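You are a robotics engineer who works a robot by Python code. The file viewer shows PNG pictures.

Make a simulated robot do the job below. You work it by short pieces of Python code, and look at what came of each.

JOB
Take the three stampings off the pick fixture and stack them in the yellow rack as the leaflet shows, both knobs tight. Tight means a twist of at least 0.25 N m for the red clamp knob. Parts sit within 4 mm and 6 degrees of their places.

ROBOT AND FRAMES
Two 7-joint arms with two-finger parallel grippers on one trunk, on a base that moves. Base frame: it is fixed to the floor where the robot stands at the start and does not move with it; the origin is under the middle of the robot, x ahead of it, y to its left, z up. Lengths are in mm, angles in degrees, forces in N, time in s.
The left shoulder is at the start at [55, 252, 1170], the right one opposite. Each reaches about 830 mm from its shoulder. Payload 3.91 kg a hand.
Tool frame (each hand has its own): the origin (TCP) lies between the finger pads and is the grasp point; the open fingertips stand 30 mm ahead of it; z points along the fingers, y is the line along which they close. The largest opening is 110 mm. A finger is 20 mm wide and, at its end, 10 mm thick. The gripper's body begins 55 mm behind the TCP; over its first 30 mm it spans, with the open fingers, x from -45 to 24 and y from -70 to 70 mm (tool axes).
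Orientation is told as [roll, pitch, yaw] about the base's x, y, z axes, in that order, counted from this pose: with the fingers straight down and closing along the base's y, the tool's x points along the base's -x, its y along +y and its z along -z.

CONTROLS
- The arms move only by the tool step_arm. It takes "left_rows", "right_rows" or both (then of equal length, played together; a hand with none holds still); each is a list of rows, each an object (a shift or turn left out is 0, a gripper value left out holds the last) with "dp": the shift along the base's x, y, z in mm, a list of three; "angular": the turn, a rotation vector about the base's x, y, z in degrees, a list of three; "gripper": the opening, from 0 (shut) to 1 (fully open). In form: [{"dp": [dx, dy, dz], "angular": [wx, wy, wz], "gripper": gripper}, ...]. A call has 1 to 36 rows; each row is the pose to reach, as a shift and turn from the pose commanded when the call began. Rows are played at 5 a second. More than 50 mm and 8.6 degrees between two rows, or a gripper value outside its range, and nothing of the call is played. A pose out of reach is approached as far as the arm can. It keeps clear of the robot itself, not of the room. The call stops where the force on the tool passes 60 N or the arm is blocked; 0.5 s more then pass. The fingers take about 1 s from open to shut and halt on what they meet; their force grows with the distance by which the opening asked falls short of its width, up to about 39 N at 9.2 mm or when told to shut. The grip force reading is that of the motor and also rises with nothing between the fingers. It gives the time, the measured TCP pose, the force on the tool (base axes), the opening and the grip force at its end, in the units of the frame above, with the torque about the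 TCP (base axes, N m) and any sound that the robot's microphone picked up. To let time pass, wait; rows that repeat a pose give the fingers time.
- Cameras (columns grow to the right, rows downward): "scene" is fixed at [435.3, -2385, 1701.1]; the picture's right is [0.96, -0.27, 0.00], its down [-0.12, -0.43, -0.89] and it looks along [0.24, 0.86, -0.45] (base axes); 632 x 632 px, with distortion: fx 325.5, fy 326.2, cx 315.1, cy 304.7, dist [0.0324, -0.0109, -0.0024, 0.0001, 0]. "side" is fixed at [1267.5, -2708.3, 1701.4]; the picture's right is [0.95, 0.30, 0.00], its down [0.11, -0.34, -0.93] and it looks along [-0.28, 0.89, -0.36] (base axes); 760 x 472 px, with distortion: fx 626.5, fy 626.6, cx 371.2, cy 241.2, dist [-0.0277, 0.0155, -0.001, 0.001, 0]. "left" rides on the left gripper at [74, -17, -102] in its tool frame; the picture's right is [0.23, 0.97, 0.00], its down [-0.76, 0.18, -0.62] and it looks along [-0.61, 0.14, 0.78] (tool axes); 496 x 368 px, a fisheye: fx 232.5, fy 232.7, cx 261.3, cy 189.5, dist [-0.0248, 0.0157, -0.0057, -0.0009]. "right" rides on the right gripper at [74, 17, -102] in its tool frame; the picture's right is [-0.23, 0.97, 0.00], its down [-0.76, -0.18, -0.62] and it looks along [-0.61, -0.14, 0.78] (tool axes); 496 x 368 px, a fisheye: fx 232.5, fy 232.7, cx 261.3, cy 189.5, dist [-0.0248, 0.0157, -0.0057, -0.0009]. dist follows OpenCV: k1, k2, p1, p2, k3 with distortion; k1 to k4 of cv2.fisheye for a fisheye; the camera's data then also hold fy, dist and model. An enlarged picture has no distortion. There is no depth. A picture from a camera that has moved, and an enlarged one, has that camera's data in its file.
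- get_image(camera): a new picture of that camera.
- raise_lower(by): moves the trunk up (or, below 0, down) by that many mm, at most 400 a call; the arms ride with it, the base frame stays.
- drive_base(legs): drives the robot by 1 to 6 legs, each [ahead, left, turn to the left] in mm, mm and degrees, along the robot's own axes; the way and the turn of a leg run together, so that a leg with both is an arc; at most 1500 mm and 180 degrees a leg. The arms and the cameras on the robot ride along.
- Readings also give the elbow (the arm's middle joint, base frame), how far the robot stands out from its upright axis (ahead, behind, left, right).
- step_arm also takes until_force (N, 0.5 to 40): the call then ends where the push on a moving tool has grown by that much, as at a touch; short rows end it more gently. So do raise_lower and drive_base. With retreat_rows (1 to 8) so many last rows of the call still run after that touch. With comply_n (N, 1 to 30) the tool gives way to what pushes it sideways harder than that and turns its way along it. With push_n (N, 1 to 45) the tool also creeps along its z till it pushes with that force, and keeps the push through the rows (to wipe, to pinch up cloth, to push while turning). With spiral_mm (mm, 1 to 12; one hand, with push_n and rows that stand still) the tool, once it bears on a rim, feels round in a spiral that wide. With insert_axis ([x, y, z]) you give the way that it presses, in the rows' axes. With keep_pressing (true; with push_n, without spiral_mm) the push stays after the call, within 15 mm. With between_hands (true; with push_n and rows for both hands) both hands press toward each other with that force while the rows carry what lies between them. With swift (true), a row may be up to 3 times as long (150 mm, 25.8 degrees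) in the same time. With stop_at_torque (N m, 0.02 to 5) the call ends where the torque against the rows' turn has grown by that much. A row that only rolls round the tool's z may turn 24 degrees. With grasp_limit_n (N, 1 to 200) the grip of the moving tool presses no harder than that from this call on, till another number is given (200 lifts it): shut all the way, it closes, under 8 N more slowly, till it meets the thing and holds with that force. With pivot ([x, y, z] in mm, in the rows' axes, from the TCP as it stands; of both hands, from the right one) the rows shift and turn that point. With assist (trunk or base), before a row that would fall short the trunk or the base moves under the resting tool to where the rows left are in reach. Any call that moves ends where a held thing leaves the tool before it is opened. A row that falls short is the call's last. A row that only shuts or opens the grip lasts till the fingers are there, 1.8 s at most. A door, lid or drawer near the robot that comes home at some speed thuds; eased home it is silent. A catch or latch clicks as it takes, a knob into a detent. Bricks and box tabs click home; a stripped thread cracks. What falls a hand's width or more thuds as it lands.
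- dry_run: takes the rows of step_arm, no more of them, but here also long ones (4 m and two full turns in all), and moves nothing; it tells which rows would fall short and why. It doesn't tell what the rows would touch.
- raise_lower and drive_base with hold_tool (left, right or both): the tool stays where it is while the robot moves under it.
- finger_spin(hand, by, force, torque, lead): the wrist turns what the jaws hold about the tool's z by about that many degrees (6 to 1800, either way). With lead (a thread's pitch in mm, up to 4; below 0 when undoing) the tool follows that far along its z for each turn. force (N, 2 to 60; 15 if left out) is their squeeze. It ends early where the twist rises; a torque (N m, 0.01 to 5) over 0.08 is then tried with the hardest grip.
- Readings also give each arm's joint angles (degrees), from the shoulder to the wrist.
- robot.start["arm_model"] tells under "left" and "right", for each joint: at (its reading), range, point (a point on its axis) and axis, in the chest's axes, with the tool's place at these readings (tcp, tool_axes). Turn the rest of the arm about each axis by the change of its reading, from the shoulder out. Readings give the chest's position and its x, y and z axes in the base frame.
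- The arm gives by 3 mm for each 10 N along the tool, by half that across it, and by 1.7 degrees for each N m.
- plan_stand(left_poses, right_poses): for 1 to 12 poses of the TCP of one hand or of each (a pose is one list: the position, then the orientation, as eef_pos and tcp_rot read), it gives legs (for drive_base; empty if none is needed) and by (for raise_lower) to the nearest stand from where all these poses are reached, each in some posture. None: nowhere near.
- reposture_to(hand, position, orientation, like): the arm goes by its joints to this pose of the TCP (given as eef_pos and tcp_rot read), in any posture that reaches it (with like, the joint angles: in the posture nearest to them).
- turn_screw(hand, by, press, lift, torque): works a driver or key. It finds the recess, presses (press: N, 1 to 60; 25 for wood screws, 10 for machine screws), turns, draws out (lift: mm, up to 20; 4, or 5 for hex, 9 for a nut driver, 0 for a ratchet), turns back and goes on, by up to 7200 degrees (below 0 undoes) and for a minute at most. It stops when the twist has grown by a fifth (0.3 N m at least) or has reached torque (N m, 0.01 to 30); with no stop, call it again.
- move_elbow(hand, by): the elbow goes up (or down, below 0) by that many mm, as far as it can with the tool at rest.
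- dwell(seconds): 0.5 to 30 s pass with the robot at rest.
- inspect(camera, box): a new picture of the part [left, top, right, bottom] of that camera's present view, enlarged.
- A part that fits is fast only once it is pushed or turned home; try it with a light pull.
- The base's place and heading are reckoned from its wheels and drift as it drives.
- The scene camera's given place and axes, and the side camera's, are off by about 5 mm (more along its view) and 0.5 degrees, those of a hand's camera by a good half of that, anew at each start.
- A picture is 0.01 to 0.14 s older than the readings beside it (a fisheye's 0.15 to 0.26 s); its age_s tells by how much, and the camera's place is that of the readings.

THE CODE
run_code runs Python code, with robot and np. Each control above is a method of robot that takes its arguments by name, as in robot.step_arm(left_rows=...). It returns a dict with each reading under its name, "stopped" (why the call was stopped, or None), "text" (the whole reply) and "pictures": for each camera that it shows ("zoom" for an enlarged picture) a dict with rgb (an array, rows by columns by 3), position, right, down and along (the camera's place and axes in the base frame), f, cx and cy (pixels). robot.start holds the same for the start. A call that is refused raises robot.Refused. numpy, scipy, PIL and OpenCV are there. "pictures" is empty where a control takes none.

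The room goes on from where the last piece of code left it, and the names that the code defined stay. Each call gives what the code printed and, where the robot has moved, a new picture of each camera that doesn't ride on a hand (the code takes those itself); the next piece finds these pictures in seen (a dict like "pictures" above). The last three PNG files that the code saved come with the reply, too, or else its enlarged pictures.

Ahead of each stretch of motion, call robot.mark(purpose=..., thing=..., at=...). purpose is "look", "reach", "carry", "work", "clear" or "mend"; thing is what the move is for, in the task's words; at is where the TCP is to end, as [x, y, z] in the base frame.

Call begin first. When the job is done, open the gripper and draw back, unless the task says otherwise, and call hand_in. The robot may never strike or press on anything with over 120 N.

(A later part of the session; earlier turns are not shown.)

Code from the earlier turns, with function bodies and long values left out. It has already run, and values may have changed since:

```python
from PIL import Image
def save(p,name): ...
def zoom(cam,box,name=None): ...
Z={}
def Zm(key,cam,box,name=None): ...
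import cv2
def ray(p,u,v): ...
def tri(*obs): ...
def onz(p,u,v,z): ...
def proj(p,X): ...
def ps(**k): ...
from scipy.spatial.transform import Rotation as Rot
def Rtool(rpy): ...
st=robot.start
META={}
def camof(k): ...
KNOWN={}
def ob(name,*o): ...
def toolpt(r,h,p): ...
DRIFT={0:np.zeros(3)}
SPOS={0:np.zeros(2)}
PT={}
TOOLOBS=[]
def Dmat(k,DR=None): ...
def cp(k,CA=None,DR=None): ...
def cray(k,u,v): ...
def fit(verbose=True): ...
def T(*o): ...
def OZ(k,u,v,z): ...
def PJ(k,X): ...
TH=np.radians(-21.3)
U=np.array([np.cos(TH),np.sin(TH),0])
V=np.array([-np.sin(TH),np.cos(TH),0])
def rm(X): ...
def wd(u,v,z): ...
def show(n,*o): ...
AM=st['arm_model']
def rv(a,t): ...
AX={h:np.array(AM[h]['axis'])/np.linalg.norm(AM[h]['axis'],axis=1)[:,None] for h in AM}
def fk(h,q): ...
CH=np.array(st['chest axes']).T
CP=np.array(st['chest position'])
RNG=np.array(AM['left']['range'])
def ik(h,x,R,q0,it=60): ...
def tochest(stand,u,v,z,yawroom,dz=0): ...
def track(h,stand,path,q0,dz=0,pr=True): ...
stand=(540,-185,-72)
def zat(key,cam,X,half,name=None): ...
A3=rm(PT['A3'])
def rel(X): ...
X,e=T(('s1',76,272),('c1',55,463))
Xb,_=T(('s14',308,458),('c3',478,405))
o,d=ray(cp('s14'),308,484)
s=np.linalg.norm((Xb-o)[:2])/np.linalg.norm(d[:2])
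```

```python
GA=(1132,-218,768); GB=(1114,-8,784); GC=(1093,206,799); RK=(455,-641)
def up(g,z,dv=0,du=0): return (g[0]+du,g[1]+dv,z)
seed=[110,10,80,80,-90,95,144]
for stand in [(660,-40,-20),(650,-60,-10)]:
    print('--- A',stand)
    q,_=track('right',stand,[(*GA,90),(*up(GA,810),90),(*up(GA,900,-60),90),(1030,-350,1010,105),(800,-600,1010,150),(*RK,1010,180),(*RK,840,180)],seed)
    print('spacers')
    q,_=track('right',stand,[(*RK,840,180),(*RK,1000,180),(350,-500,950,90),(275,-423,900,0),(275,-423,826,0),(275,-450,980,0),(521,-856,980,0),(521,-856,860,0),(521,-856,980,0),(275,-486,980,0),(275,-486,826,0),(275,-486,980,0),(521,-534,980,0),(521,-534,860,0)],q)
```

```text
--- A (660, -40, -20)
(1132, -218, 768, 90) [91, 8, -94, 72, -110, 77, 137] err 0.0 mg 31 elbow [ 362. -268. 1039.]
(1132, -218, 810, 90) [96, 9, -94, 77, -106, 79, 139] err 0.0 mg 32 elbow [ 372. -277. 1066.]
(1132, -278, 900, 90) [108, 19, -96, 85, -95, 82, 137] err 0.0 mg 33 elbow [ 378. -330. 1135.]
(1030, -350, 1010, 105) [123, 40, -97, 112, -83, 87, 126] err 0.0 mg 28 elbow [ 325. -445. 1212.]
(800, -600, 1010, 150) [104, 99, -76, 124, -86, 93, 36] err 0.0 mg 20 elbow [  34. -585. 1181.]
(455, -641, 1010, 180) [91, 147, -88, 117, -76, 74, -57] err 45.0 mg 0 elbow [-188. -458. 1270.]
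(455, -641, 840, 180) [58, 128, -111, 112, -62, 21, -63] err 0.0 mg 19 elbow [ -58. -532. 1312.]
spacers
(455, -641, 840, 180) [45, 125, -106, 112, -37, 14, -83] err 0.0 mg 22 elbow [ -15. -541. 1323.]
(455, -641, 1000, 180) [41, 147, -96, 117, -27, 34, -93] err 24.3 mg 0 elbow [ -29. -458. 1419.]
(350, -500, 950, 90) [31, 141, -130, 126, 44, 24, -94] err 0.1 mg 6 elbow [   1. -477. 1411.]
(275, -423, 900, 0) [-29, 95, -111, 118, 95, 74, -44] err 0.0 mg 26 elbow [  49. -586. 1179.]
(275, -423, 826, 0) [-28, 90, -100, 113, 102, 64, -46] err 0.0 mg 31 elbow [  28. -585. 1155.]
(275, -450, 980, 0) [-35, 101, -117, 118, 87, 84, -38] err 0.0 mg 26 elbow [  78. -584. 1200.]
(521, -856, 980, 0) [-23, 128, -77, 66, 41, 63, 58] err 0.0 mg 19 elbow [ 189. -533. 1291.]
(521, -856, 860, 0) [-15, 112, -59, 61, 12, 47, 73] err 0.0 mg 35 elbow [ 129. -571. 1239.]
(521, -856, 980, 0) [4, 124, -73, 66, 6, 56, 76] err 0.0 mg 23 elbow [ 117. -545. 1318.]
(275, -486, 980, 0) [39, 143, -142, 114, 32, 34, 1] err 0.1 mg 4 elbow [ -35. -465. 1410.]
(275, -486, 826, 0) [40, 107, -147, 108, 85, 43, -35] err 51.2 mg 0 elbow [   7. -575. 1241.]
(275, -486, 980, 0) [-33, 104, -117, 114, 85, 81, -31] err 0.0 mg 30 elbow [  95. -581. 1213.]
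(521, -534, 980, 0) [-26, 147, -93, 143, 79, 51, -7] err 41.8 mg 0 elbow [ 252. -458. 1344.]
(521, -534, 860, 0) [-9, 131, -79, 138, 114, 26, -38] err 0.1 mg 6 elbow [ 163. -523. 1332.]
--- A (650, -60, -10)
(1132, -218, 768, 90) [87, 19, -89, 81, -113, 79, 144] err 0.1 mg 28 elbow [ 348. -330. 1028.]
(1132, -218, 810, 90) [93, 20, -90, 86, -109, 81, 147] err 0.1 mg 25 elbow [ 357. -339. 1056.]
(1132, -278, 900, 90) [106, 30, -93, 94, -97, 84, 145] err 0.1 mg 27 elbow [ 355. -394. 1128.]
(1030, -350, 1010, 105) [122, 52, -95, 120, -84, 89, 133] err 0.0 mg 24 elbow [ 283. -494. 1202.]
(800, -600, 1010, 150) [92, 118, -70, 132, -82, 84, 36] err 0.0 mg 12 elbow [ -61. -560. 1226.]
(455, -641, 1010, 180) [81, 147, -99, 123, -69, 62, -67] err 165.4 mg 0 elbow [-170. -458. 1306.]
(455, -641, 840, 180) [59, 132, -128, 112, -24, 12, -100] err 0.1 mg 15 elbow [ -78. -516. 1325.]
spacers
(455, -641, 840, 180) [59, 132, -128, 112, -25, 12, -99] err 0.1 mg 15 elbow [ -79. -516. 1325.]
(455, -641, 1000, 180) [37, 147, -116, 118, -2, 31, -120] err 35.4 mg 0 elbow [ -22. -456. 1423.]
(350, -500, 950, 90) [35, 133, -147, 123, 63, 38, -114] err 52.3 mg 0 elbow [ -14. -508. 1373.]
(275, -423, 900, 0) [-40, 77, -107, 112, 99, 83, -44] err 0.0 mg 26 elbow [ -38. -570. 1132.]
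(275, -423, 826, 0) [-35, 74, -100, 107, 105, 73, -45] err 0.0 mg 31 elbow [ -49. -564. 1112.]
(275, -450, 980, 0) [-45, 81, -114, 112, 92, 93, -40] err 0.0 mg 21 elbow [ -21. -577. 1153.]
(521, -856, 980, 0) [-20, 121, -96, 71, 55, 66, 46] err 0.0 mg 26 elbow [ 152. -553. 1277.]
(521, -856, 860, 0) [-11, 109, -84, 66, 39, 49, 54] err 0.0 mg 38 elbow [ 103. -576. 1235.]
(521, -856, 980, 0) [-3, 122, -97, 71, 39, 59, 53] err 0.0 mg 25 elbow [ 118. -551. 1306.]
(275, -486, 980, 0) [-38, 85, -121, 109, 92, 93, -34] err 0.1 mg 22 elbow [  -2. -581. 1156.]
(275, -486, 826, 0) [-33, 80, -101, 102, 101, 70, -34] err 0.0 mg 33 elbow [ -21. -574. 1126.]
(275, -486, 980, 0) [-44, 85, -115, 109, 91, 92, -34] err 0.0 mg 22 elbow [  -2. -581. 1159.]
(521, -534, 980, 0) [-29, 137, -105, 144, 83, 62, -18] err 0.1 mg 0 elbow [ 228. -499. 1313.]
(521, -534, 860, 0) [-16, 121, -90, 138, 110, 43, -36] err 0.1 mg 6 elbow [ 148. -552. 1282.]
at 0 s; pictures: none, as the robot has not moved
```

```python
FA=(440,-150,-45); TS=(271,-162,-105)
def r2b(stand,u,v,z,yaw):
    a,b,hd=stand; p=rv([0,0,1],np.radians(hd)).T@np.array([u-a,v-b,z]); return (*p,yaw-hd)
fin=r2b(TS,*RK,1035,0); print(fin)
O=(0,0,0)
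pa=[(457,-13,1107,0),r2b(FA,*up(GA,860),-90),r2b(FA,*GA,-90),r2b(FA,*up(GA,805),-90),r2b(FA,*up(GA,860,-60),-90),r2b(FA,1060,-280,1000,-75),fin,r2b(TS,*RK,840,0),r2b(TS,*RK,980,0),
    r2b(TS,350,-560,980,-90),r2b(TS,275,-486,900,-180),r2b(TS,275,-486,826,-180),r2b(TS,290,-500,880,-180),r2b(TS,400,-650,990,-180),r2b(TS,521,-856,990,-180),r2b(TS,521,-856,860,-180),r2b(TS,521,-856,970,-180),
    r2b(TS,275,-423,900,-180),r2b(TS,275,-423,826,-180),r2b(TS,290,-450,880,-180),r2b(TS,521,-534,990,-180),r2b(TS,521,-534,860,-180)]
pa=[tuple(np.round(p).tolist()) for p in pa]
q,_=track('left',O,pa,AM['left']['at'])
def dr(h,path,cur=None):
    p0=np.array(path[0]); rows=[{'dp':(np.array(p[:3])-p0[:3]).tolist(),'angular':[0,0,float(p[3]-p0[3])]} for p in path[1:]]
    try: print(robot.dry_run(**{h+'_rows':rows})['text'])
    except robot.Refused as e: print('REF',e)
dr('left',pa[:9]); dr('left',pa[:17]); dr('left',[pa[0]]+pa[9:])
```

```text
(np.float64(415.0557664935999), np.float64(301.704674641296), np.float64(1035.0), 105)
(457, -13, 1107, 0) [131, 10, -90, 89, 107, -93, 79] err 0.0 mg 22 elbow [ 372.  283. 1271.]
(537.0, 441.0, 860.0, -45.0) [99, 59, -89, 79, 85, -77, -24] err 0.0 mg 38 elbow [ 247.  521. 1120.]
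(537.0, 441.0, 768.0, -45.0) [83, 53, -79, 70, 77, -71, -28] err 0.0 mg 44 elbow [ 252.  499. 1062.]
(537.0, 441.0, 805.0, -45.0) [85, 55, -76, 74, 77, -76, -26] err 0.0 mg 39 elbow [ 246.  509. 1073.]
(580.0, 399.0, 860.0, -45.0) [94, 49, -79, 70, 79, -82, -24] err 0.0 mg 33 elbow [ 286.  482. 1096.]
(530.0, 346.0, 1000.0, -30.0) [114, 55, -87, 93, 90, -93, 8] err 0.0 mg 22 elbow [ 269.  509. 1173.]
(415.0, 302.0, 1035.0, 105.0) [123, 65, -91, 121, 97, -95, 161] err 0.1 mg 11 elbow [ 221.  541. 1196.]
(415.0, 302.0, 840.0, 105.0) [86, 62, -82, 116, 71, -81, 160] err 0.1 mg 12 elbow [ 218.  532. 1089.]
(415.0, 302.0, 980.0, 105.0) [105, 65, -80, 122, 88, -94, 162] err 0.1 mg 10 elbow [ 221.  541. 1150.]
(364.0, 179.0, 980.0, 15.0) [116, 48, -93, 132, 91, -88, 98] err 0.0 mg 12 elbow [ 299.  481. 1179.]
(312.0, 88.0, 900.0, -75.0) [108, 29, -102, 132, 77, -82, 29] err 0.0 mg 12 elbow [ 358.  390. 1137.]
(312.0, 88.0, 826.0, -75.0) [96, 29, -103, 127, 64, -82, 26] err 0.0 mg 17 elbow [ 343.  390. 1070.]
(322.0, 106.0, 880.0, -75.0) [103, 34, -100, 131, 73, -84, 24] err 0.0 mg 13 elbow [ 343.  411. 1111.]
(438.0, 251.0, 990.0, -75.0) [116, 55, -91, 118, 92, -90, -13] err 0.0 mg 25 elbow [ 269.  509. 1179.]
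(606.0, 421.0, 990.0, -75.0) [114, 47, -89, 63, 90, -91, -59] err 0.0 mg 24 elbow [ 302.  477. 1173.]
(606.0, 421.0, 860.0, -75.0) [98, 44, -84, 58, 83, -80, -61] err 0.0 mg 35 elbow [ 305.  464. 1104.]
(606.0, 421.0, 970.0, -75.0) [110, 47, -85, 63, 87, -91, -59] err 0.0 mg 24 elbow [ 302.  476. 1156.]
(251.0, 71.0, 900.0, -75.0) [105, 23, -102, 140, 74, -86, 43] err 0.1 mg 4 elbow [ 369.  355. 1119.]
(251.0, 71.0, 826.0, -75.0) [96, 23, -108, 134, 60, -84, 40] err 0.0 mg 10 elbow [ 354.  358. 1064.]
(273.0, 93.0, 880.0, -75.0) [104, 29, -104, 138, 71, -84, 36] err 0.0 mg 6 elbow [ 355.  388. 1111.]
(295.0, 338.0, 990.0, -75.0) [108, 86, -82, 144, 92, -92, -17] err 1.1 mg 0 elbow [ 107.  582. 1169.]
(295.0, 338.0, 860.0, -75.0) [79, 82, -82, 139, 67, -77, -16] err 0.0 mg 5 elbow [ 119.  578. 1131.]
every row is in reach
every row is in reach
left hand would fall short: row 12, 13 (row 12: joint 4 at its end (1 is at the shoulder); short by 200.0 mm and 0.0 degrees; another posture of the arm reaches the last pose; with assist the robot looks for a place from which the rows are in reach)
at 0 s; pictures: scene, side
```

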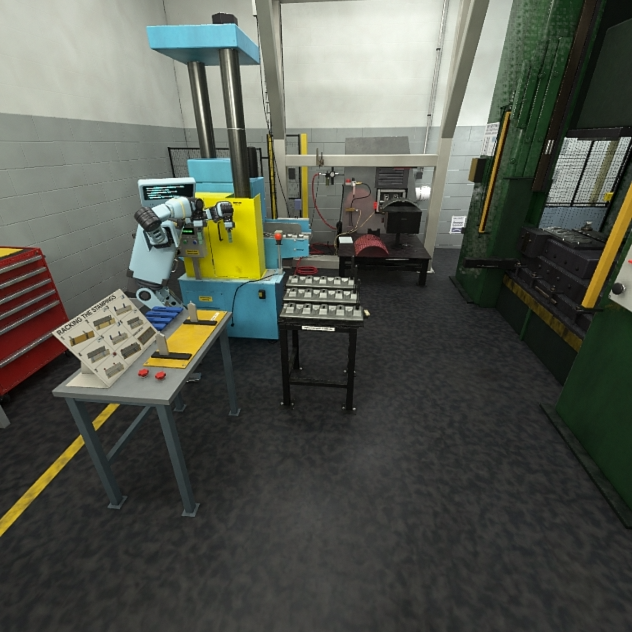

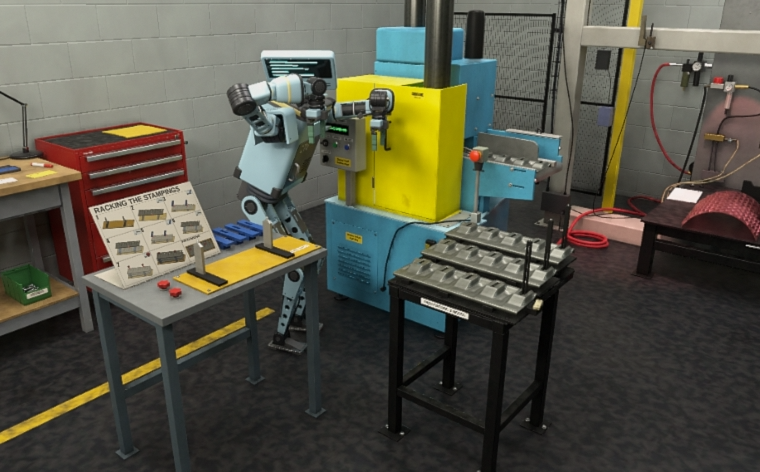

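```python
THD=np.degrees(TH); TS=(271,-137,-105)
NOW=dict(st); SK=0
def upd(r,show=True):
    for k,v in r.items():
        if k not in('pictures','text'): NOW[k]=v
    if show:
        h='left'; print('t',r.get('time'),'stop',r.get('stopped'),'pos',r[h+'_eef_pos'],'rot',r[h+'_tcp_rot'],'F',r[h+'_wrist_force'],'T',r[h+'_torque'],'w',r[h+'_width'],'g',r[h+'_grip_force'],'q',r[h+'_joint angles'])
        known=('time','left_','right_','trunk','robot x','stands','chest')
        ex=[l for l in r['text'].split('\n') if not l.startswith(known)]
        if ex: print('  ',' | '.join(ex))
    return r
def t2o(X): R,t=Dmat(SK); return R.T@(np.array(X,float)-t)
def o2t(X): R,t=Dmat(SK); return R@np.array(X,float)+t
def W(u,v,z,yaw): return (*t2o(wd(u,v,z)), yaw+THD-DRIFT[SK][2])
def tcp_room():
    y=NOW['left_tcp_rot'][2]+DRIFT[SK][2]-THD
    return rm(o2t(NOW['left_eef_pos'])), (y+180)%360-180
def leg_to(stand):
    x,y,hd=NOW['robot x, y, heading']; P=t2o(wd(stand[0],stand[1],0)); H=stand[2]+THD-DRIFT[SK][2]
    d=rv([0,0,1],np.radians(hd)).T@(P-np.array([x,y,0])); th=np.radians((H-hd+180)%360-180)
    k=1 if abs(th)<1e-4 else (th/2)/np.sin(th/2); a=k*(rv([0,0,1],-th/2)@d)
    return [float(a[0]),float(a[1]),float(np.degrees(th))]
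def newstand():
    global SK
    R,t=Dmat(SK); c=np.array([*NOW['robot x, y, heading'][:2],0]); d=R@c+t-c
    SK=max(DRIFT)+1; SPOS[SK]=c[:2]; DRIFT[SK]=np.array([d[0],d[1],np.degrees(np.arctan2(R[1,0],R[0,0]))])
def drive(legs):
    r=upd(robot.drive_base(legs=legs)); newstand(); x,y,hd=r['robot x, y, heading']
    print('stand',SK,r['robot x, y, heading'],'room',rm(o2t([x,y,0])),hd+DRIFT[SK][2]-THD,'chest',r['chest position']); return r
def mkrows(wps,grip=None,v=42.,w=8.0,blend=60.,h='left',g0=None,gspan=(0,1),tilt=None,ease=True,vend=None):
    p0=np.array(NOW[h+'_eef_pos'],float); rpy=NOW[h+'_tcp_rot']; Rc=Rtool(rpy); K=v/w
    pts=[np.r_[p0,rpy[2]*K]]; 
    for q in wps:
        y=q[3]; yp=pts[-1][3]/K; y=yp+(y-yp+180)%360-180; pts.append(np.r_[q[:3],y*K])
    path=[pts[0]]
    for i in range(1,len(pts)-1):
        a,b,c=pts[i-1:i+2]; la,lc=np.linalg.norm(b-a),np.linalg.norm(c-b); bl=blend[i-1] if hasattr(blend,'__len__') else blend
        A=b+(a-b)*min(bl,la/2)/la; C=b+(c-b)*min(bl,lc/2)/lc
        path+=[(1-s)**2*A+2*s*(1-s)*b+s*s*C for s in np.linspace(0,1,12)]
    path.append(pts[-1]); path=np.array(path); dd=np.diff(path,axis=0)
    s=np.r_[0,np.cumsum(np.maximum(np.linalg.norm(dd[:,:3],axis=1),np.abs(dd[:,3])))]; L=s[-1]
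    n=1
    while True:
        i=np.arange(n); prof=np.minimum(1,np.minimum((i+1)/3.,(n-i)/3.5)) if ease else np.ones(n)
        if prof.sum()*v>=L: break
        n+=1
    ss=np.cumsum(prof)/prof.sum()*L; rows=[]; t0=np.array(rpy[:2],float); t1=np.zeros(2) if tilt is None else np.array(tilt,float)
    g0=NOW[h+'_width']/110 if g0 is None else g0; last=np.zeros(3)
    for x in ss:
        q=np.array([np.interp(x,s,path[:,j]) for j in range(4)]); f=x/L if L>0 else 1
        Rt=Rtool([*(t0*(1-f)+t1*f),q[3]/K]); a=Rot.from_matrix(Rt@Rc.T).as_rotvec(degrees=True); na=np.linalg.norm(a)
        if na>1e-6:
            alt=a*(1-360/na)
            if np.linalg.norm(alt-last)<np.linalg.norm(a-last): a=alt
        last=a; row={'dp':np.round(q[:3]-p0,2).tolist(),'angular':np.round(a,3).tolist()}
        if grip is not None: row['gripper']=float(np.clip(g0+(grip-g0)*np.clip((f-gspan[0])/(gspan[1]-gspan[0]),0,1),0,1))
        rows.append(row)
    return rows
def go(wps,check=True,kw={},**k):
    rows=mkrows(wps,**k); h=k.get('h','left'); print(len(rows),'rows')
    if check:
        t=robot.dry_run(**{h+'_rows':rows})['text']
        if 'every row is in reach' not in t: print('DRY',t); return None
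    return upd(robot.step_arm(**{h+'_rows':rows},**kw))
def mark(p,t,at): robot.mark(purpose=p,thing=t,at=[float(x) for x in at[:3]])
lg=leg_to(FA); print(lg)
mark('reach','first stamping',W(*GA,-90))
r=drive([lg])
```

```text
[487.4712063222693, -59.75322507507694, -66.2]
t 7.4 stop stopped in leg 1: the robot was blocked (the scanner: something stands in the base's way); the commanded pose is now the measured one pos [552.0, -663.0, 1105.7] rot [0.1, 0.0, -60.4] F [-0.1, 0.1, 1.0] T [0.02, -0.03, 0.02] w 109.9 g 0.1 q [119.6, 9.0, -76.2, 89.0, 96.2, -104.9, 81.7]
   stops so far: 1 | stopped in leg 1: the robot was blocked (the scanner: something stands in the base's way); the commanded pose is now the measured one
stand 1 [336.1, -255.8, -60.5] room [ 406.1 -116.2    0. ] -39.2 chest [354.7, -289.1, 1178.2]
at 7 s; pictures: scene, side
```

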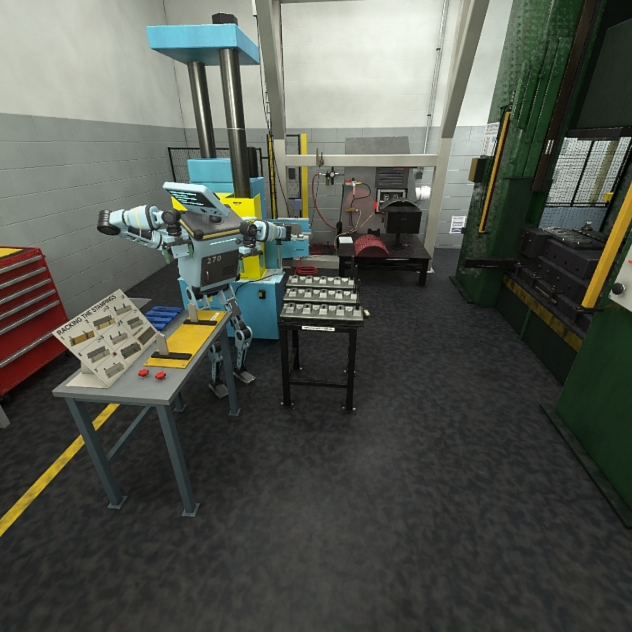

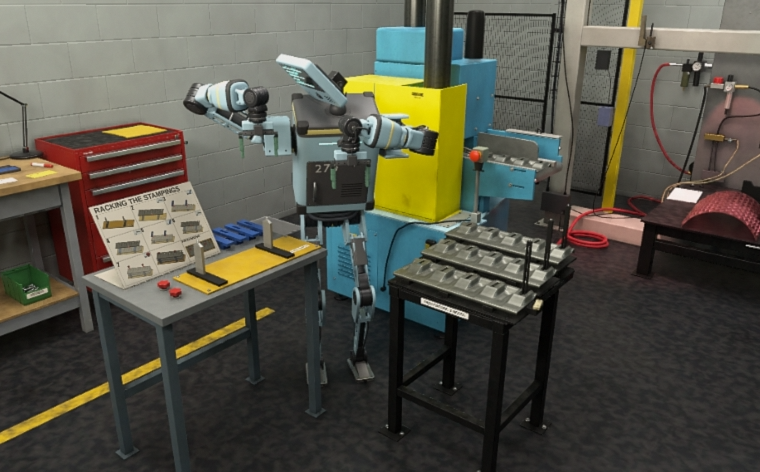

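```python
print(r['text'])
NZ=[100]
def shot(cam,X,half):
    NZ[0]+=1; key=('s' if cam=='side' else 'c')+str(NZ[0]); k={'side':'S','scene':'C'}[cam]; u,v=PJ(k,X)[0]
    hx=half; hy=half*(473/760 if cam=='side' else 1)
    Z[key]=zoom(cam,[int(round(u-hx)),int(round(v-hy)),int(round(u+hx)),int(round(v+hy))]); return key
def draw(key,pts=(),lines=(),name=None,scale=1,col=(255,0,255)):
    im=Z[key]['rgb'].copy()
    if scale!=1: im=cv2.resize(im,None,fx=scale,fy=scale,interpolation=cv2.INTER_CUBIC)
    f=lambda uv: tuple(int(round(((c+.5)*scale-.5)*16)) for c in uv)
    for X in pts: cv2.circle(im,f(PJ(key,X)[0]),24,col,-1,cv2.LINE_AA,4)
    for L in lines:
        L=np.array(L,float); P=np.concatenate([np.linspace(a,b,6) for a,b in zip(L[:-1],L[1:])]); uv=PJ(key,P)
        for a,b in zip(uv[:-1],uv[1:]): cv2.line(im,f(a),f(b),col,1,cv2.LINE_AA,4)
    if name: Image.fromarray(im).save(name)
    return im
def tipbox(h,sgn):
    w=NOW[h+'_width']/2; return [o2t(toolpt(NOW,h,[x,sgn*y,30])) for x,y in ((-10,w),(10,w),(10,w+10),(-10,w+10),(-10,w))]
ks={}
for h in('left','right'):
    X=o2t(NOW[h+'_eef_pos']); ks[h]=(shot('side',X,30),shot('scene',X,22))
print(ks)
def hcat(ims):
    H=max(i.shape[0] for i in ims); return np.concatenate([np.pad(i,((0,H-i.shape[0]),(0,0),(0,0))) for i in ims],1)
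for h,n in(('left','a.png'),('right','b.png')):
    Image.fromarray(hcat([draw(k,lines=[tipbox(h,1),tipbox(h,-1)]) for k in ks[h]])).save(n)
cur=(*NOW['left_eef_pos'],NOW['left_tcp_rot'][2])
for G in (GA,GB,GC):
    y=W(*G,-90); dr('left',[cur,W(*up(G,900),-90),y])
    q,_=track('left',(406.1,-116.2,-39.2),[(*G,-90)],[99, 59, -89, 79, 85, -77, -24])
```

```text
time: 7.4
left_eef_pos: [552.0, -663.0, 1105.7]
left_tcp_rot: [0.1, 0.0, -60.4]
left_wrist_force: [-0.1, 0.1, 1.0]
left_torque: [0.02, -0.03, 0.02]
left_width: 109.9
left_grip_force: 0.1
left_joint angles: [119.6, 9.0, -76.2, 89.0, 96.2, -104.9, 81.7]
left_elbow: [769.5, -457.9, 1215.9]
right_eef_pos: [197.8, -666.6, 1190.0]
right_tcp_rot: [0.0, 0.0, -60.7]
right_wrist_force: [0.3, -0.2, -0.2]
right_torque: [0.03, -0.01, -0.01]
right_width: 109.9
right_grip_force: 0.1
right_joint angles: [28.8, 119.2, 27.1, 131.0, -47.0, 92.4, -132.1]
right_elbow: [-99.3, -575.6, 1349.7]
trunk travel left (down, up): [-431.0, 83.0]
robot x, y, heading: [336.1, -255.8, -60.5]
stands out: [504.0, 280.0, 340.0, 616.0]
chest position: [354.7, -289.1, 1178.2]
chest axes: [[0.4521, -0.7992, -0.396], [0.8704, 0.4923, 0.0], [0.195, -0.3447, 0.9182]]
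stops so far: 1
stopped in leg 1: the robot was blocked (the scanner: something stands in the base's way); the commanded pose is now the measured one
{'left': ('s101', 'c102'), 'right': ('s103', 'c104')}
every row is in reach
(1132, -218, 768, -90) [87, 30, -73, 39, 73, -75, -43] err 0.0 mg 37 elbow [ 331.  393. 1045.]
every row is in reach
(1114, -8, 784, -90) [76, 66, -71, 75, 80, -71, -42] err 0.0 mg 44 elbow [ 190.  544. 1079.]
every row is in reach
(1093, 206, 799, -90) [60, 89, -69, 76, 98, -58, -66] err 0.0 mg 57 elbow [  84.  584. 1149.]
at 7 s; pictures: scene, side, a.png, b.png
```

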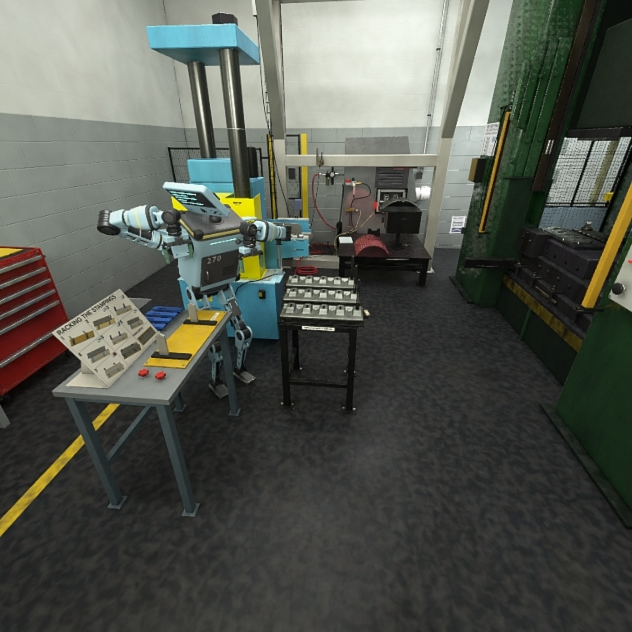

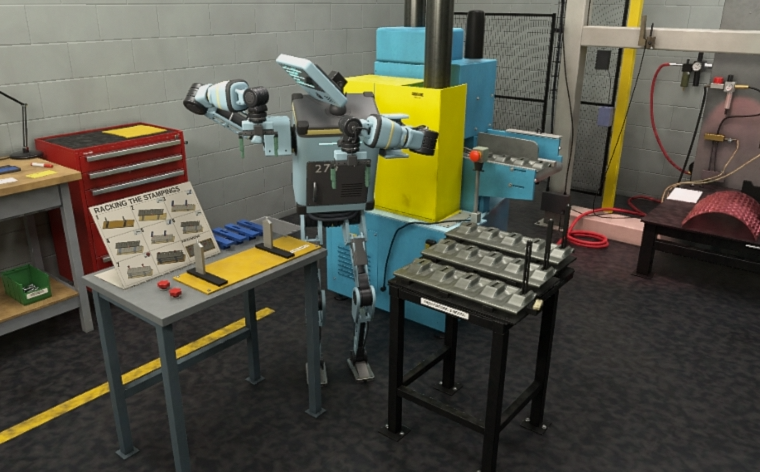

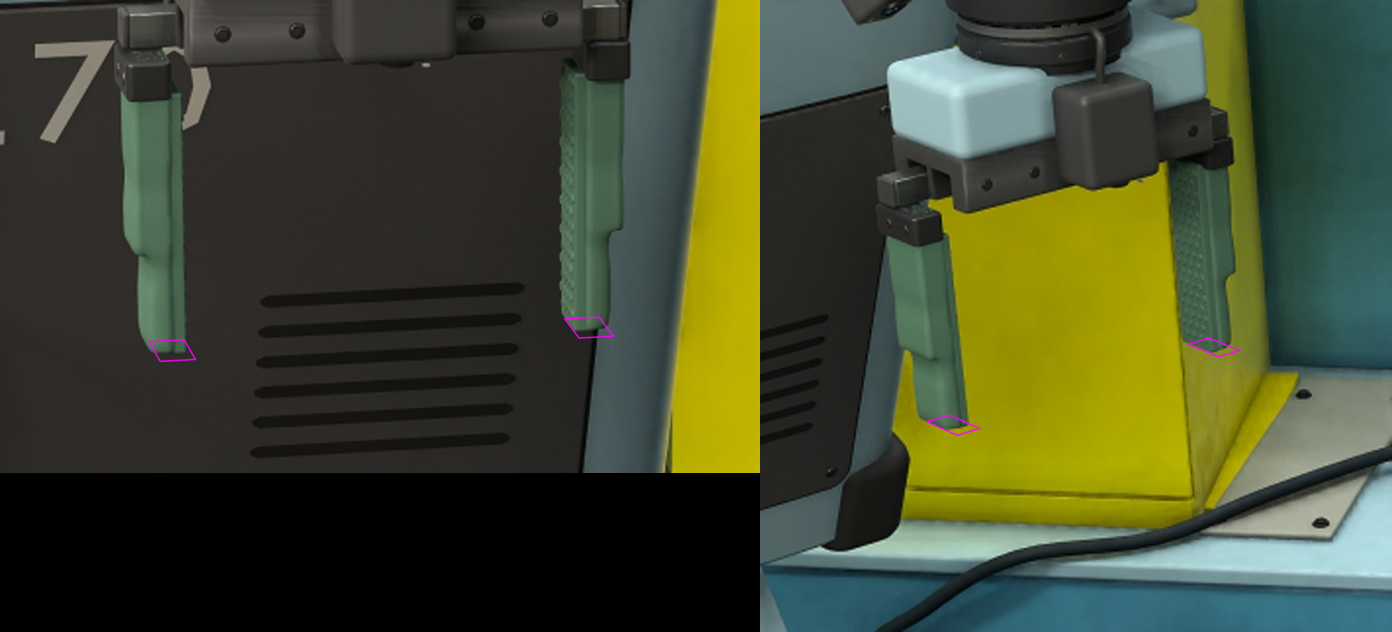

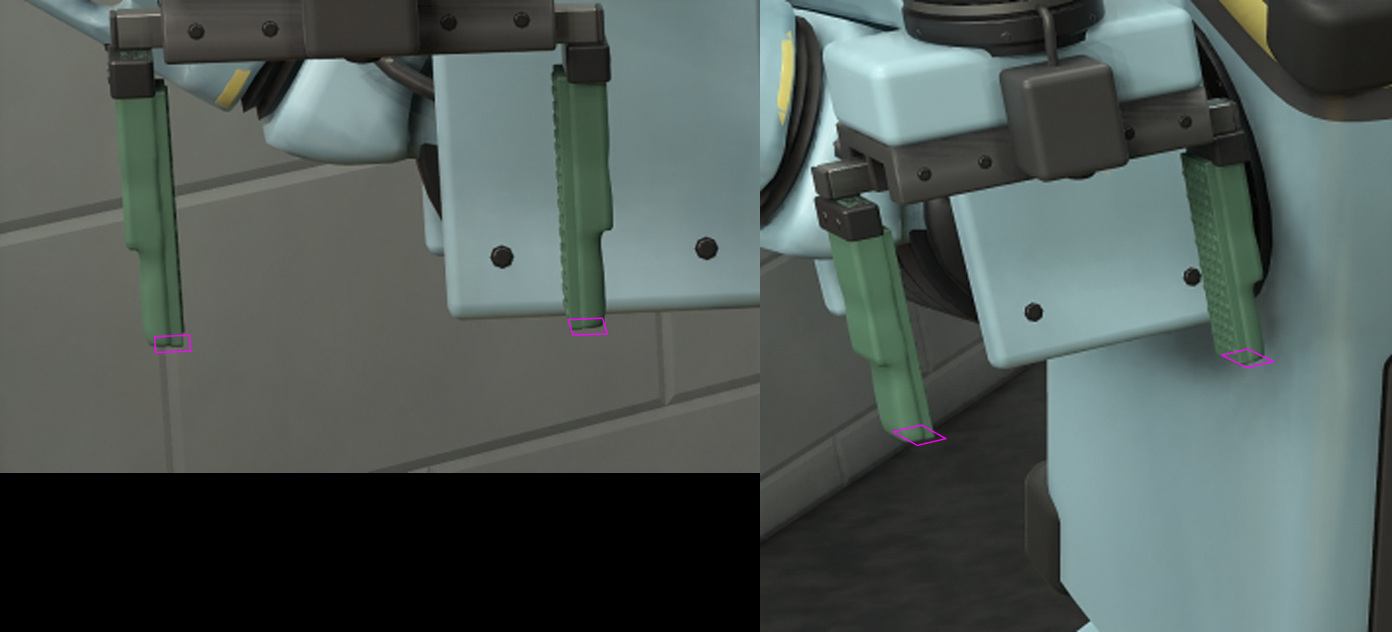

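```python
NK=[0]
def known(h,q,*o,sg=0.8):
    NK[0]+=1; n='k%d'%NK[0]; ob(n,*o); KNOWN[n]=(SK,toolpt(NOW,h,q),sg); return n
known('left',[-10,-60,30],('s101',168,353.5),('c102',198,428)); known('left',[-10,60,30],('s101',592,331),('c102',461,350))
known('right',[-10,-60,30],('s103',165,347),('c104',162,442)); known('right',[-10,60,30],('s103',585,329),('c104',494,362))
fit()
def intool(h,X): return Rtool(NOW[h+'_tcp_rot']).T@(t2o(X)-np.array(NOW[h+'_eef_pos']))
for a,b in [((222,34),(227,185)),((297,31),(275,172)),((549,19),(433,131))]: X,e=T(('s101',*a),('c102',*b)); print(intool('left',X),e)
for a,b in [((196,31),(164,174)),((270,29),(225,162)),((448,22),(369,134)),((522,20),(426,122))]: X,e=T(('s103',*a),('c104',*b)); print(intool('right',X),e)
for n in ('A1','A3','A4','stud1','stud2','knob1','knob2'): print(n,rm(PT[n]))
```

```text
side [-0.28, -0.21, 3.04, -0.03, 0.37, -0.22]
scene [0.76, 0.83, 3.19, 0.47, -0.46, -0.2]
left [0.26, -0.24, 0.05, 0.05, 0.04, -0.06]
right [1.06, -0.7, 0.02, 0.1, 0.14, 0.05]
drift {0: [0.0, 0.0, 0.0], 1: [-3.6, 2.6, 0.09]}
worst [('sp3c', 'c6', np.float64(1.8)), ('sp3c', 's6', np.float64(1.4)), ('stud1', 's4', np.float64(1.2)), ('estop', 'c10', np.float64(0.9)), ('postA', 'c2', np.float64(0.9)), ('stud1', 'c4', np.float64(0.7)), ('b3', 's5', np.float64(0.7)), ('estop', 's12', np.float64(0.7))]
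[-23.8 -46.4 -64.7] [0.1, 0.1]
[-23.7 -25.4 -64.7] [0.1, 0.1]
[-24.1  45.4 -64.7] [0.0, 0.0]
[-21.9 -45.9 -64. ] [0.2, 0.2]
[-22.3 -25.1 -64. ] [0.1, 0.1]
[-23.8  25.  -64.3] [0.3, 0.3]
[-22.8  46.  -64.1] [0.2, 0.2]
A1 [ 917.7 -191.4  755.6]
A3 [1132.1 -191.5  755.7]
A4 [1239.2 -190.8  755.4]
stud1 [ 428.  -855.2  925.9]
stud2 [ 427.9 -533.3  926.1]
knob1 [ 409.  -995.7  804.7]
knob2 [  491.4 -1006.3   804.5]
at 7 s; pictures: none, as the robot has not moved
```

```python
GA=(1132.1,-218.5,767.7)
def hshot(box=None,h='left'):
    NZ[0]+=1; key='h%d'%NZ[0]
    if box is None: r=robot.get_image(camera=h); Z[key]=r['pictures'][h]
    else: r=robot.inspect(camera=h,box=box); Z[key]=r['pictures']['zoom']
    META[key]=(h,SK,np.array(NOW[h+'_eef_pos']),Rtool(NOW[h+'_tcp_rot'])); return key
def slotbox(c,ax=U,ay=V,a=6,b=23): return [c+ax*i*a+ay*j*b for i,j in((-1,-1),(1,-1),(1,1),(-1,1),(-1,-1))]
mark('reach','first stamping',W(*GA,-90))
r=go([W(1110,-225,930,-88),W(*up(GA,835),-90)],grip=76/110,blend=80)
k1=hshot(); k2=hshot([120,0,400,260]); print(k1,k2,Z[k2]['rgb'].shape,tcp_room())
L=[slotbox(PT[n]) for n in('A1','A2','A3','A4','B2','B3','B4')]
draw(k1,lines=L,name='a.png',scale=2); draw(k2,lines=L[1:4],name='b.png',scale=2)
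```

```text
15 rows
t 11.1 stop None pos [978.7, -615.5, 833.7] rot [-0.1, -0.1, -111.5] F [0.3, 0.3, -0.8] T [-0.01, -0.01, 0.0] w 76.0 g 0.0 q [97.9, 36.3, -86.6, 50.0, 84.2, -77.4, -37.0]
   left joints allow a turn about the tool's z of: [130.0, -210.0] | stops so far: 1
h105 h106 (496, 496, 3) (array([1131.3, -215.7,  833.7]), np.float64(-90.11436160073791))
at 11 s; pictures: scene, side, a.png, b.png
```

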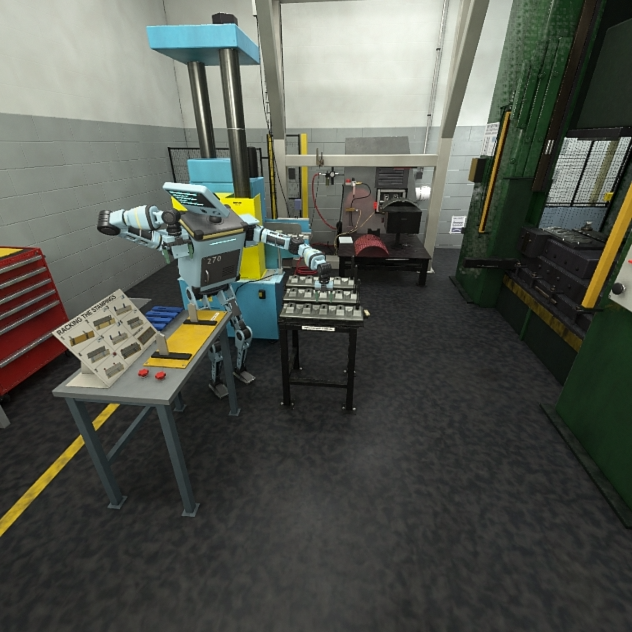

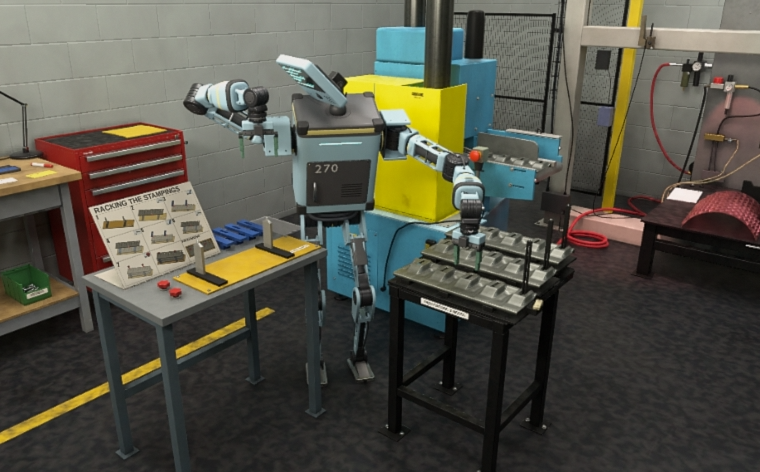

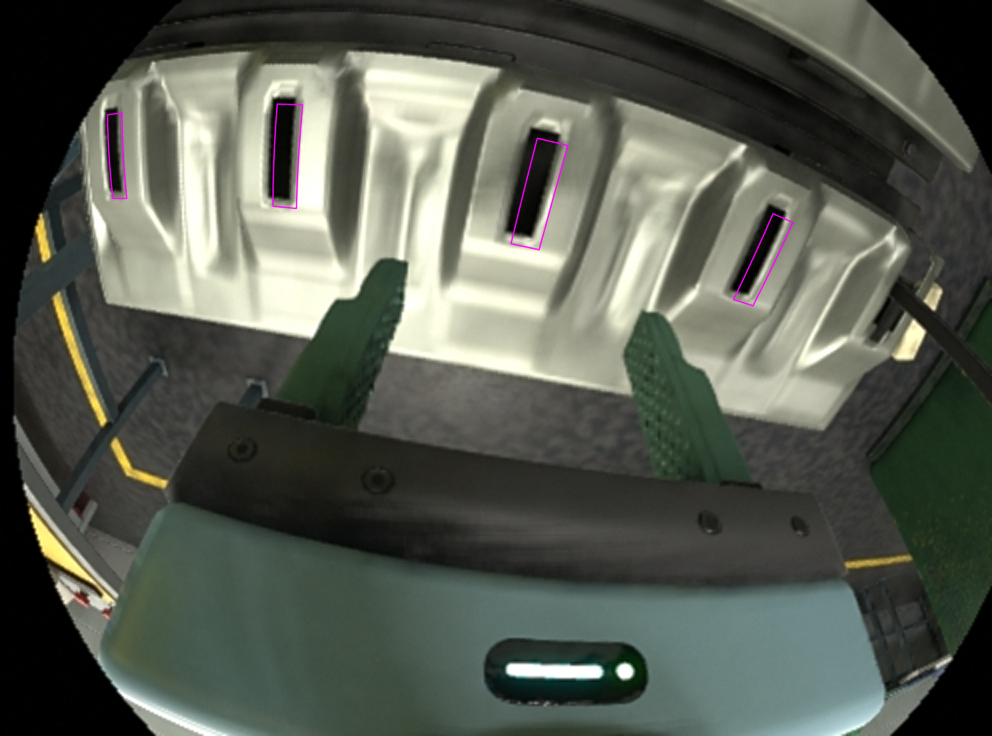

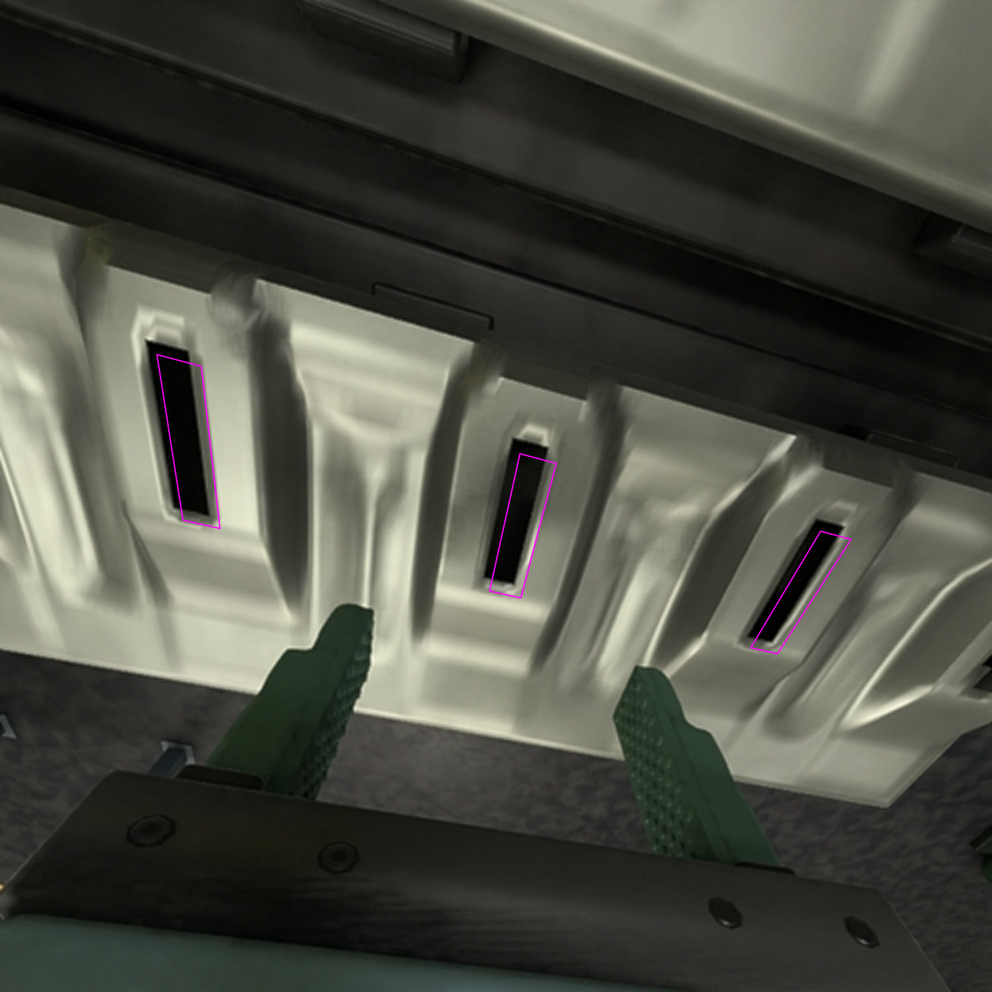

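```python
def diag(c,s=1):
    c=(np.array(c,float)+.5)/s-.5; H=lambda p:np.r_[p,1]; x=np.cross(np.cross(H(c[0]),H(c[2])),np.cross(H(c[1]),H(c[3]))); return tuple((x[:2]/x[2]).tolist())
n2=lambda u,v,s=2:((u+.5)/s-.5,(v+.5)/s-.5)
ob('A2',('h106',*diag([(147,341),(188,350),(209,517),(175,508)],2)))
ob('A3',('h106',*diag([(513,438),(547,446),(515,586),(485,578)],2)))
ob('A4',('h106',*diag([(815,519),(844,526),(771,645),(747,638)],2)))
ob('A1',('h105',*diag([(105,110),(119,107),(123,192),(110,192)],2),0.005))
TOOLOBS+=[('h106',*n2(355,605),[9.4,-43,29.4]),('h106',*n2(650,668),[9.4,43,29.4])]
SCR=[[-23,y,-64.4] for y in(-45.8,-25.2,25.2,45.8)]
def handview(h='left',name='a.png',extra=()):
    X=o2t(toolpt(NOW,h,[0,0,-25])); ks=(shot('side',X,38),shot('scene',X,22))
    P=[o2t(toolpt(NOW,h,[s*23,q[1],q[2]])) for q in SCR for s in(1,-1)]
    Image.fromarray(hcat([draw(k,pts=P[1::2] if Rtool(NOW[h+'_tcp_rot'])[1,0]>0 else P[0::2],lines=[tipbox(h,1),tipbox(h,-1),*extra]) for k in ks])).save(name); print(ks); return ks
print([PJ('h106',o2t(toolpt(NOW,'left',[23,q[1],q[2]])))[0]*2+.5 for q in SCR])
handview()
```

```text
[array([147.4, 817.7]), array([334.9, 845.1]), array([723.9, 901.9]), array([859.7, 921.7])]
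('s107', 'c108')
at 11 s; pictures: a.png
```

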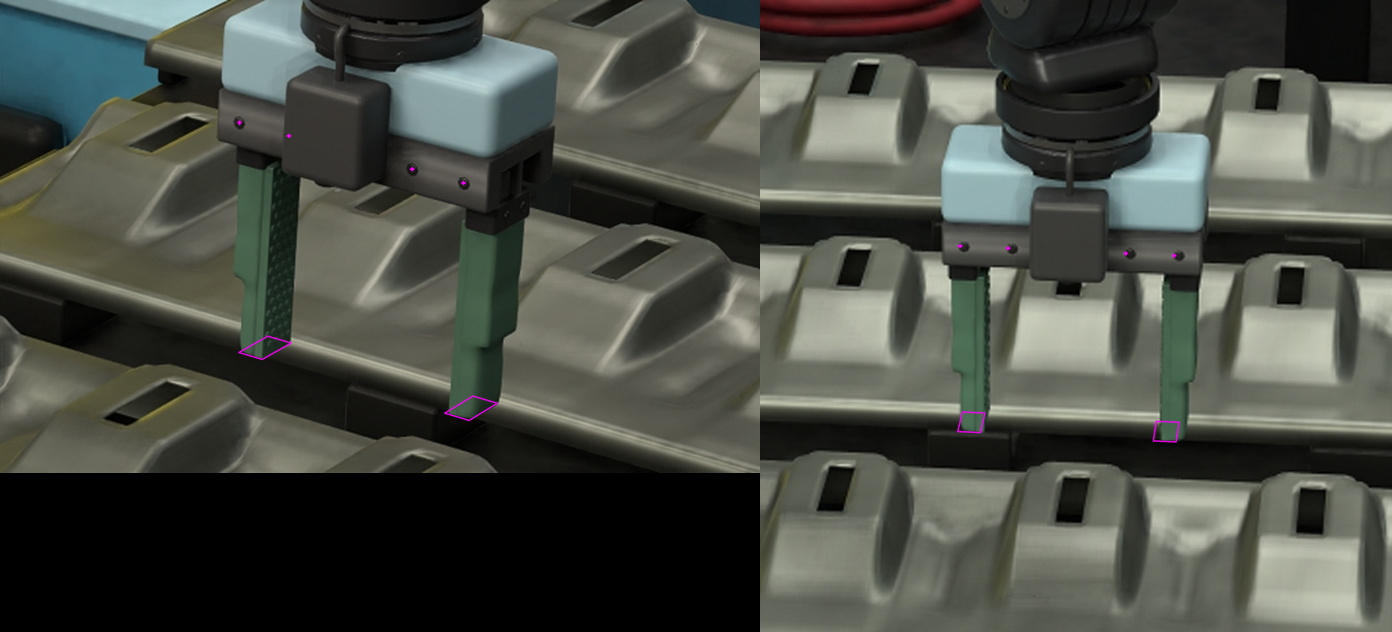

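```python
known('left',SCR[0],('s107',239.5,123),('c108',204,246.5)); known('left',SCR[2],('s107',412.5,169),('c108',370,253.5)); known('left',SCR[3],('s107',464,183),('c108',419,256))
fit()
for n in ('A1','A2','A3','A4','stud1','stud2'): print(n,rm(PT[n]))
print([PJ('h106',o2t(toolpt(NOW,'left',[23,q[1],q[2]])))[0]*2+.5 for q in SCR])
L=[slotbox(PT[n]) for n in('A1','A2','A3','A4')]
draw('h106',lines=L[1:4]+[tipbox('left',1),tipbox('left',-1)],name='b.png',scale=2)
print(tcp_room())
```

```text
side [-0.15, 1.12, 4.32, -0.0, 0.35, -0.13]
scene [1.1, 1.01, 4.86, 0.45, -0.5, -0.12]
left [0.99, -0.38, 0.86, 0.04, 0.1, -0.05]
right [1.23, -0.72, -0.08, 0.09, 0.17, 0.08]
drift {0: [0.0, 0.0, 0.0], 1: [-1.72, 2.49, -0.18]}
worst [('sp3c', 'c6', np.float64(1.8)), ('sp3c', 's6', np.float64(1.4)), ('[9.4, 43, 29.4]', 'h106', np.float64(1.2)), ('stud1', 's4', np.float64(1.2)), ('estop', 'c10', np.float64(0.9)), ('k2', 's101', np.float64(0.8)), ('postA', 'c2', np.float64(0.8)), ('b3', 'r0', np.float64(0.7))]
A1 [ 916.3 -190.1  753.9]
A2 [1023.2 -189.6  753.8]
A3 [1130.3 -189.3  753.6]
A4 [1237.5 -190.2  753.6]
stud1 [ 427.4 -854.8  926.1]
stud2 [ 427.5 -533.3  926.3]
[array([145.8, 828.3]), array([333.9, 855.2]), array([724.1, 910.9]), array([860.3, 930.4])]
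(array([1132.6, -218.5,  833.7]), np.float64(-90.37650727571688))
at 11 s; pictures: b.png
```

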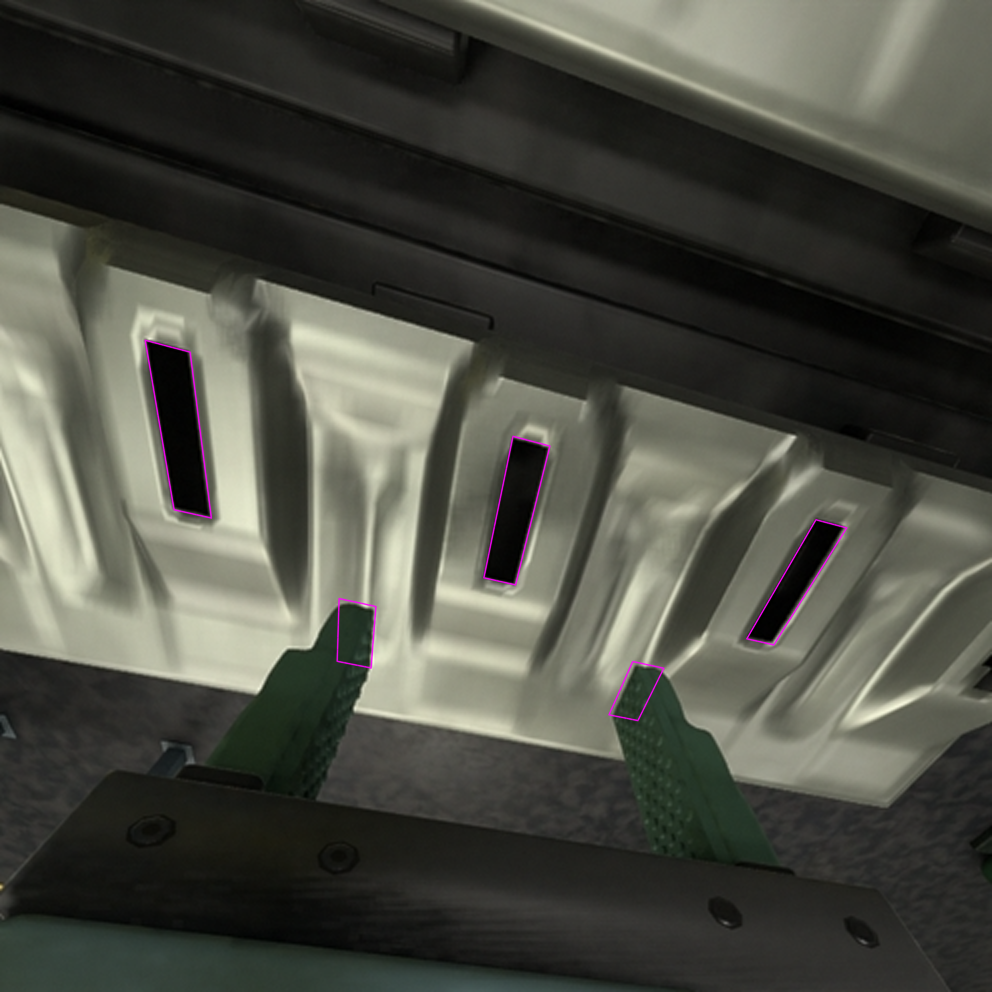

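```python
GA=(1130.3,-216.7,765.7)
r=go([W(*GA,-90)],v=25,kw=dict(until_force=8))
print(tcp_room())
if not r['stopped']:
    r=upd(robot.step_arm(left_rows=[{'gripper':0.0}]))
    k=hshot([120,0,400,260]); draw(k,lines=L[1:4],name='a.png',scale=2); print(k)
    handview(name='b.png')
```

```text
6 rows
t 14.2 stop None pos [976.1, -615.5, 766.1] rot [-0.1, 0.0, -111.2] F [-0.3, -0.6, 0.3] T [-0.01, -0.01, 0.01] w 76.0 g 0.0 q [91.5, 30.7, -85.4, 39.4, 83.1, -71.3, -41.5]
   left joints allow a turn about the tool's z of: [130.0, -210.0] | stops so far: 1
(array([1130.2, -219.4,  766.1]), np.float64(-90.07650727571688))
t 15.3 stop None pos [976.1, -615.8, 766.2] rot [-0.1, 0.0, -111.2] F [1.0, 0.0, 0.0] T [0.02, 0.0, 0.01] w 53.9 g 39.1 q [91.5, 30.7, -85.4, 39.4, 83.1, -71.3, -41.5]
   left joints allow a turn about the tool's z of: [130.0, -210.0] | stops so far: 1
h109
('s110', 'c111')
at 15 s; pictures: scene, side, a.png, b.png
```

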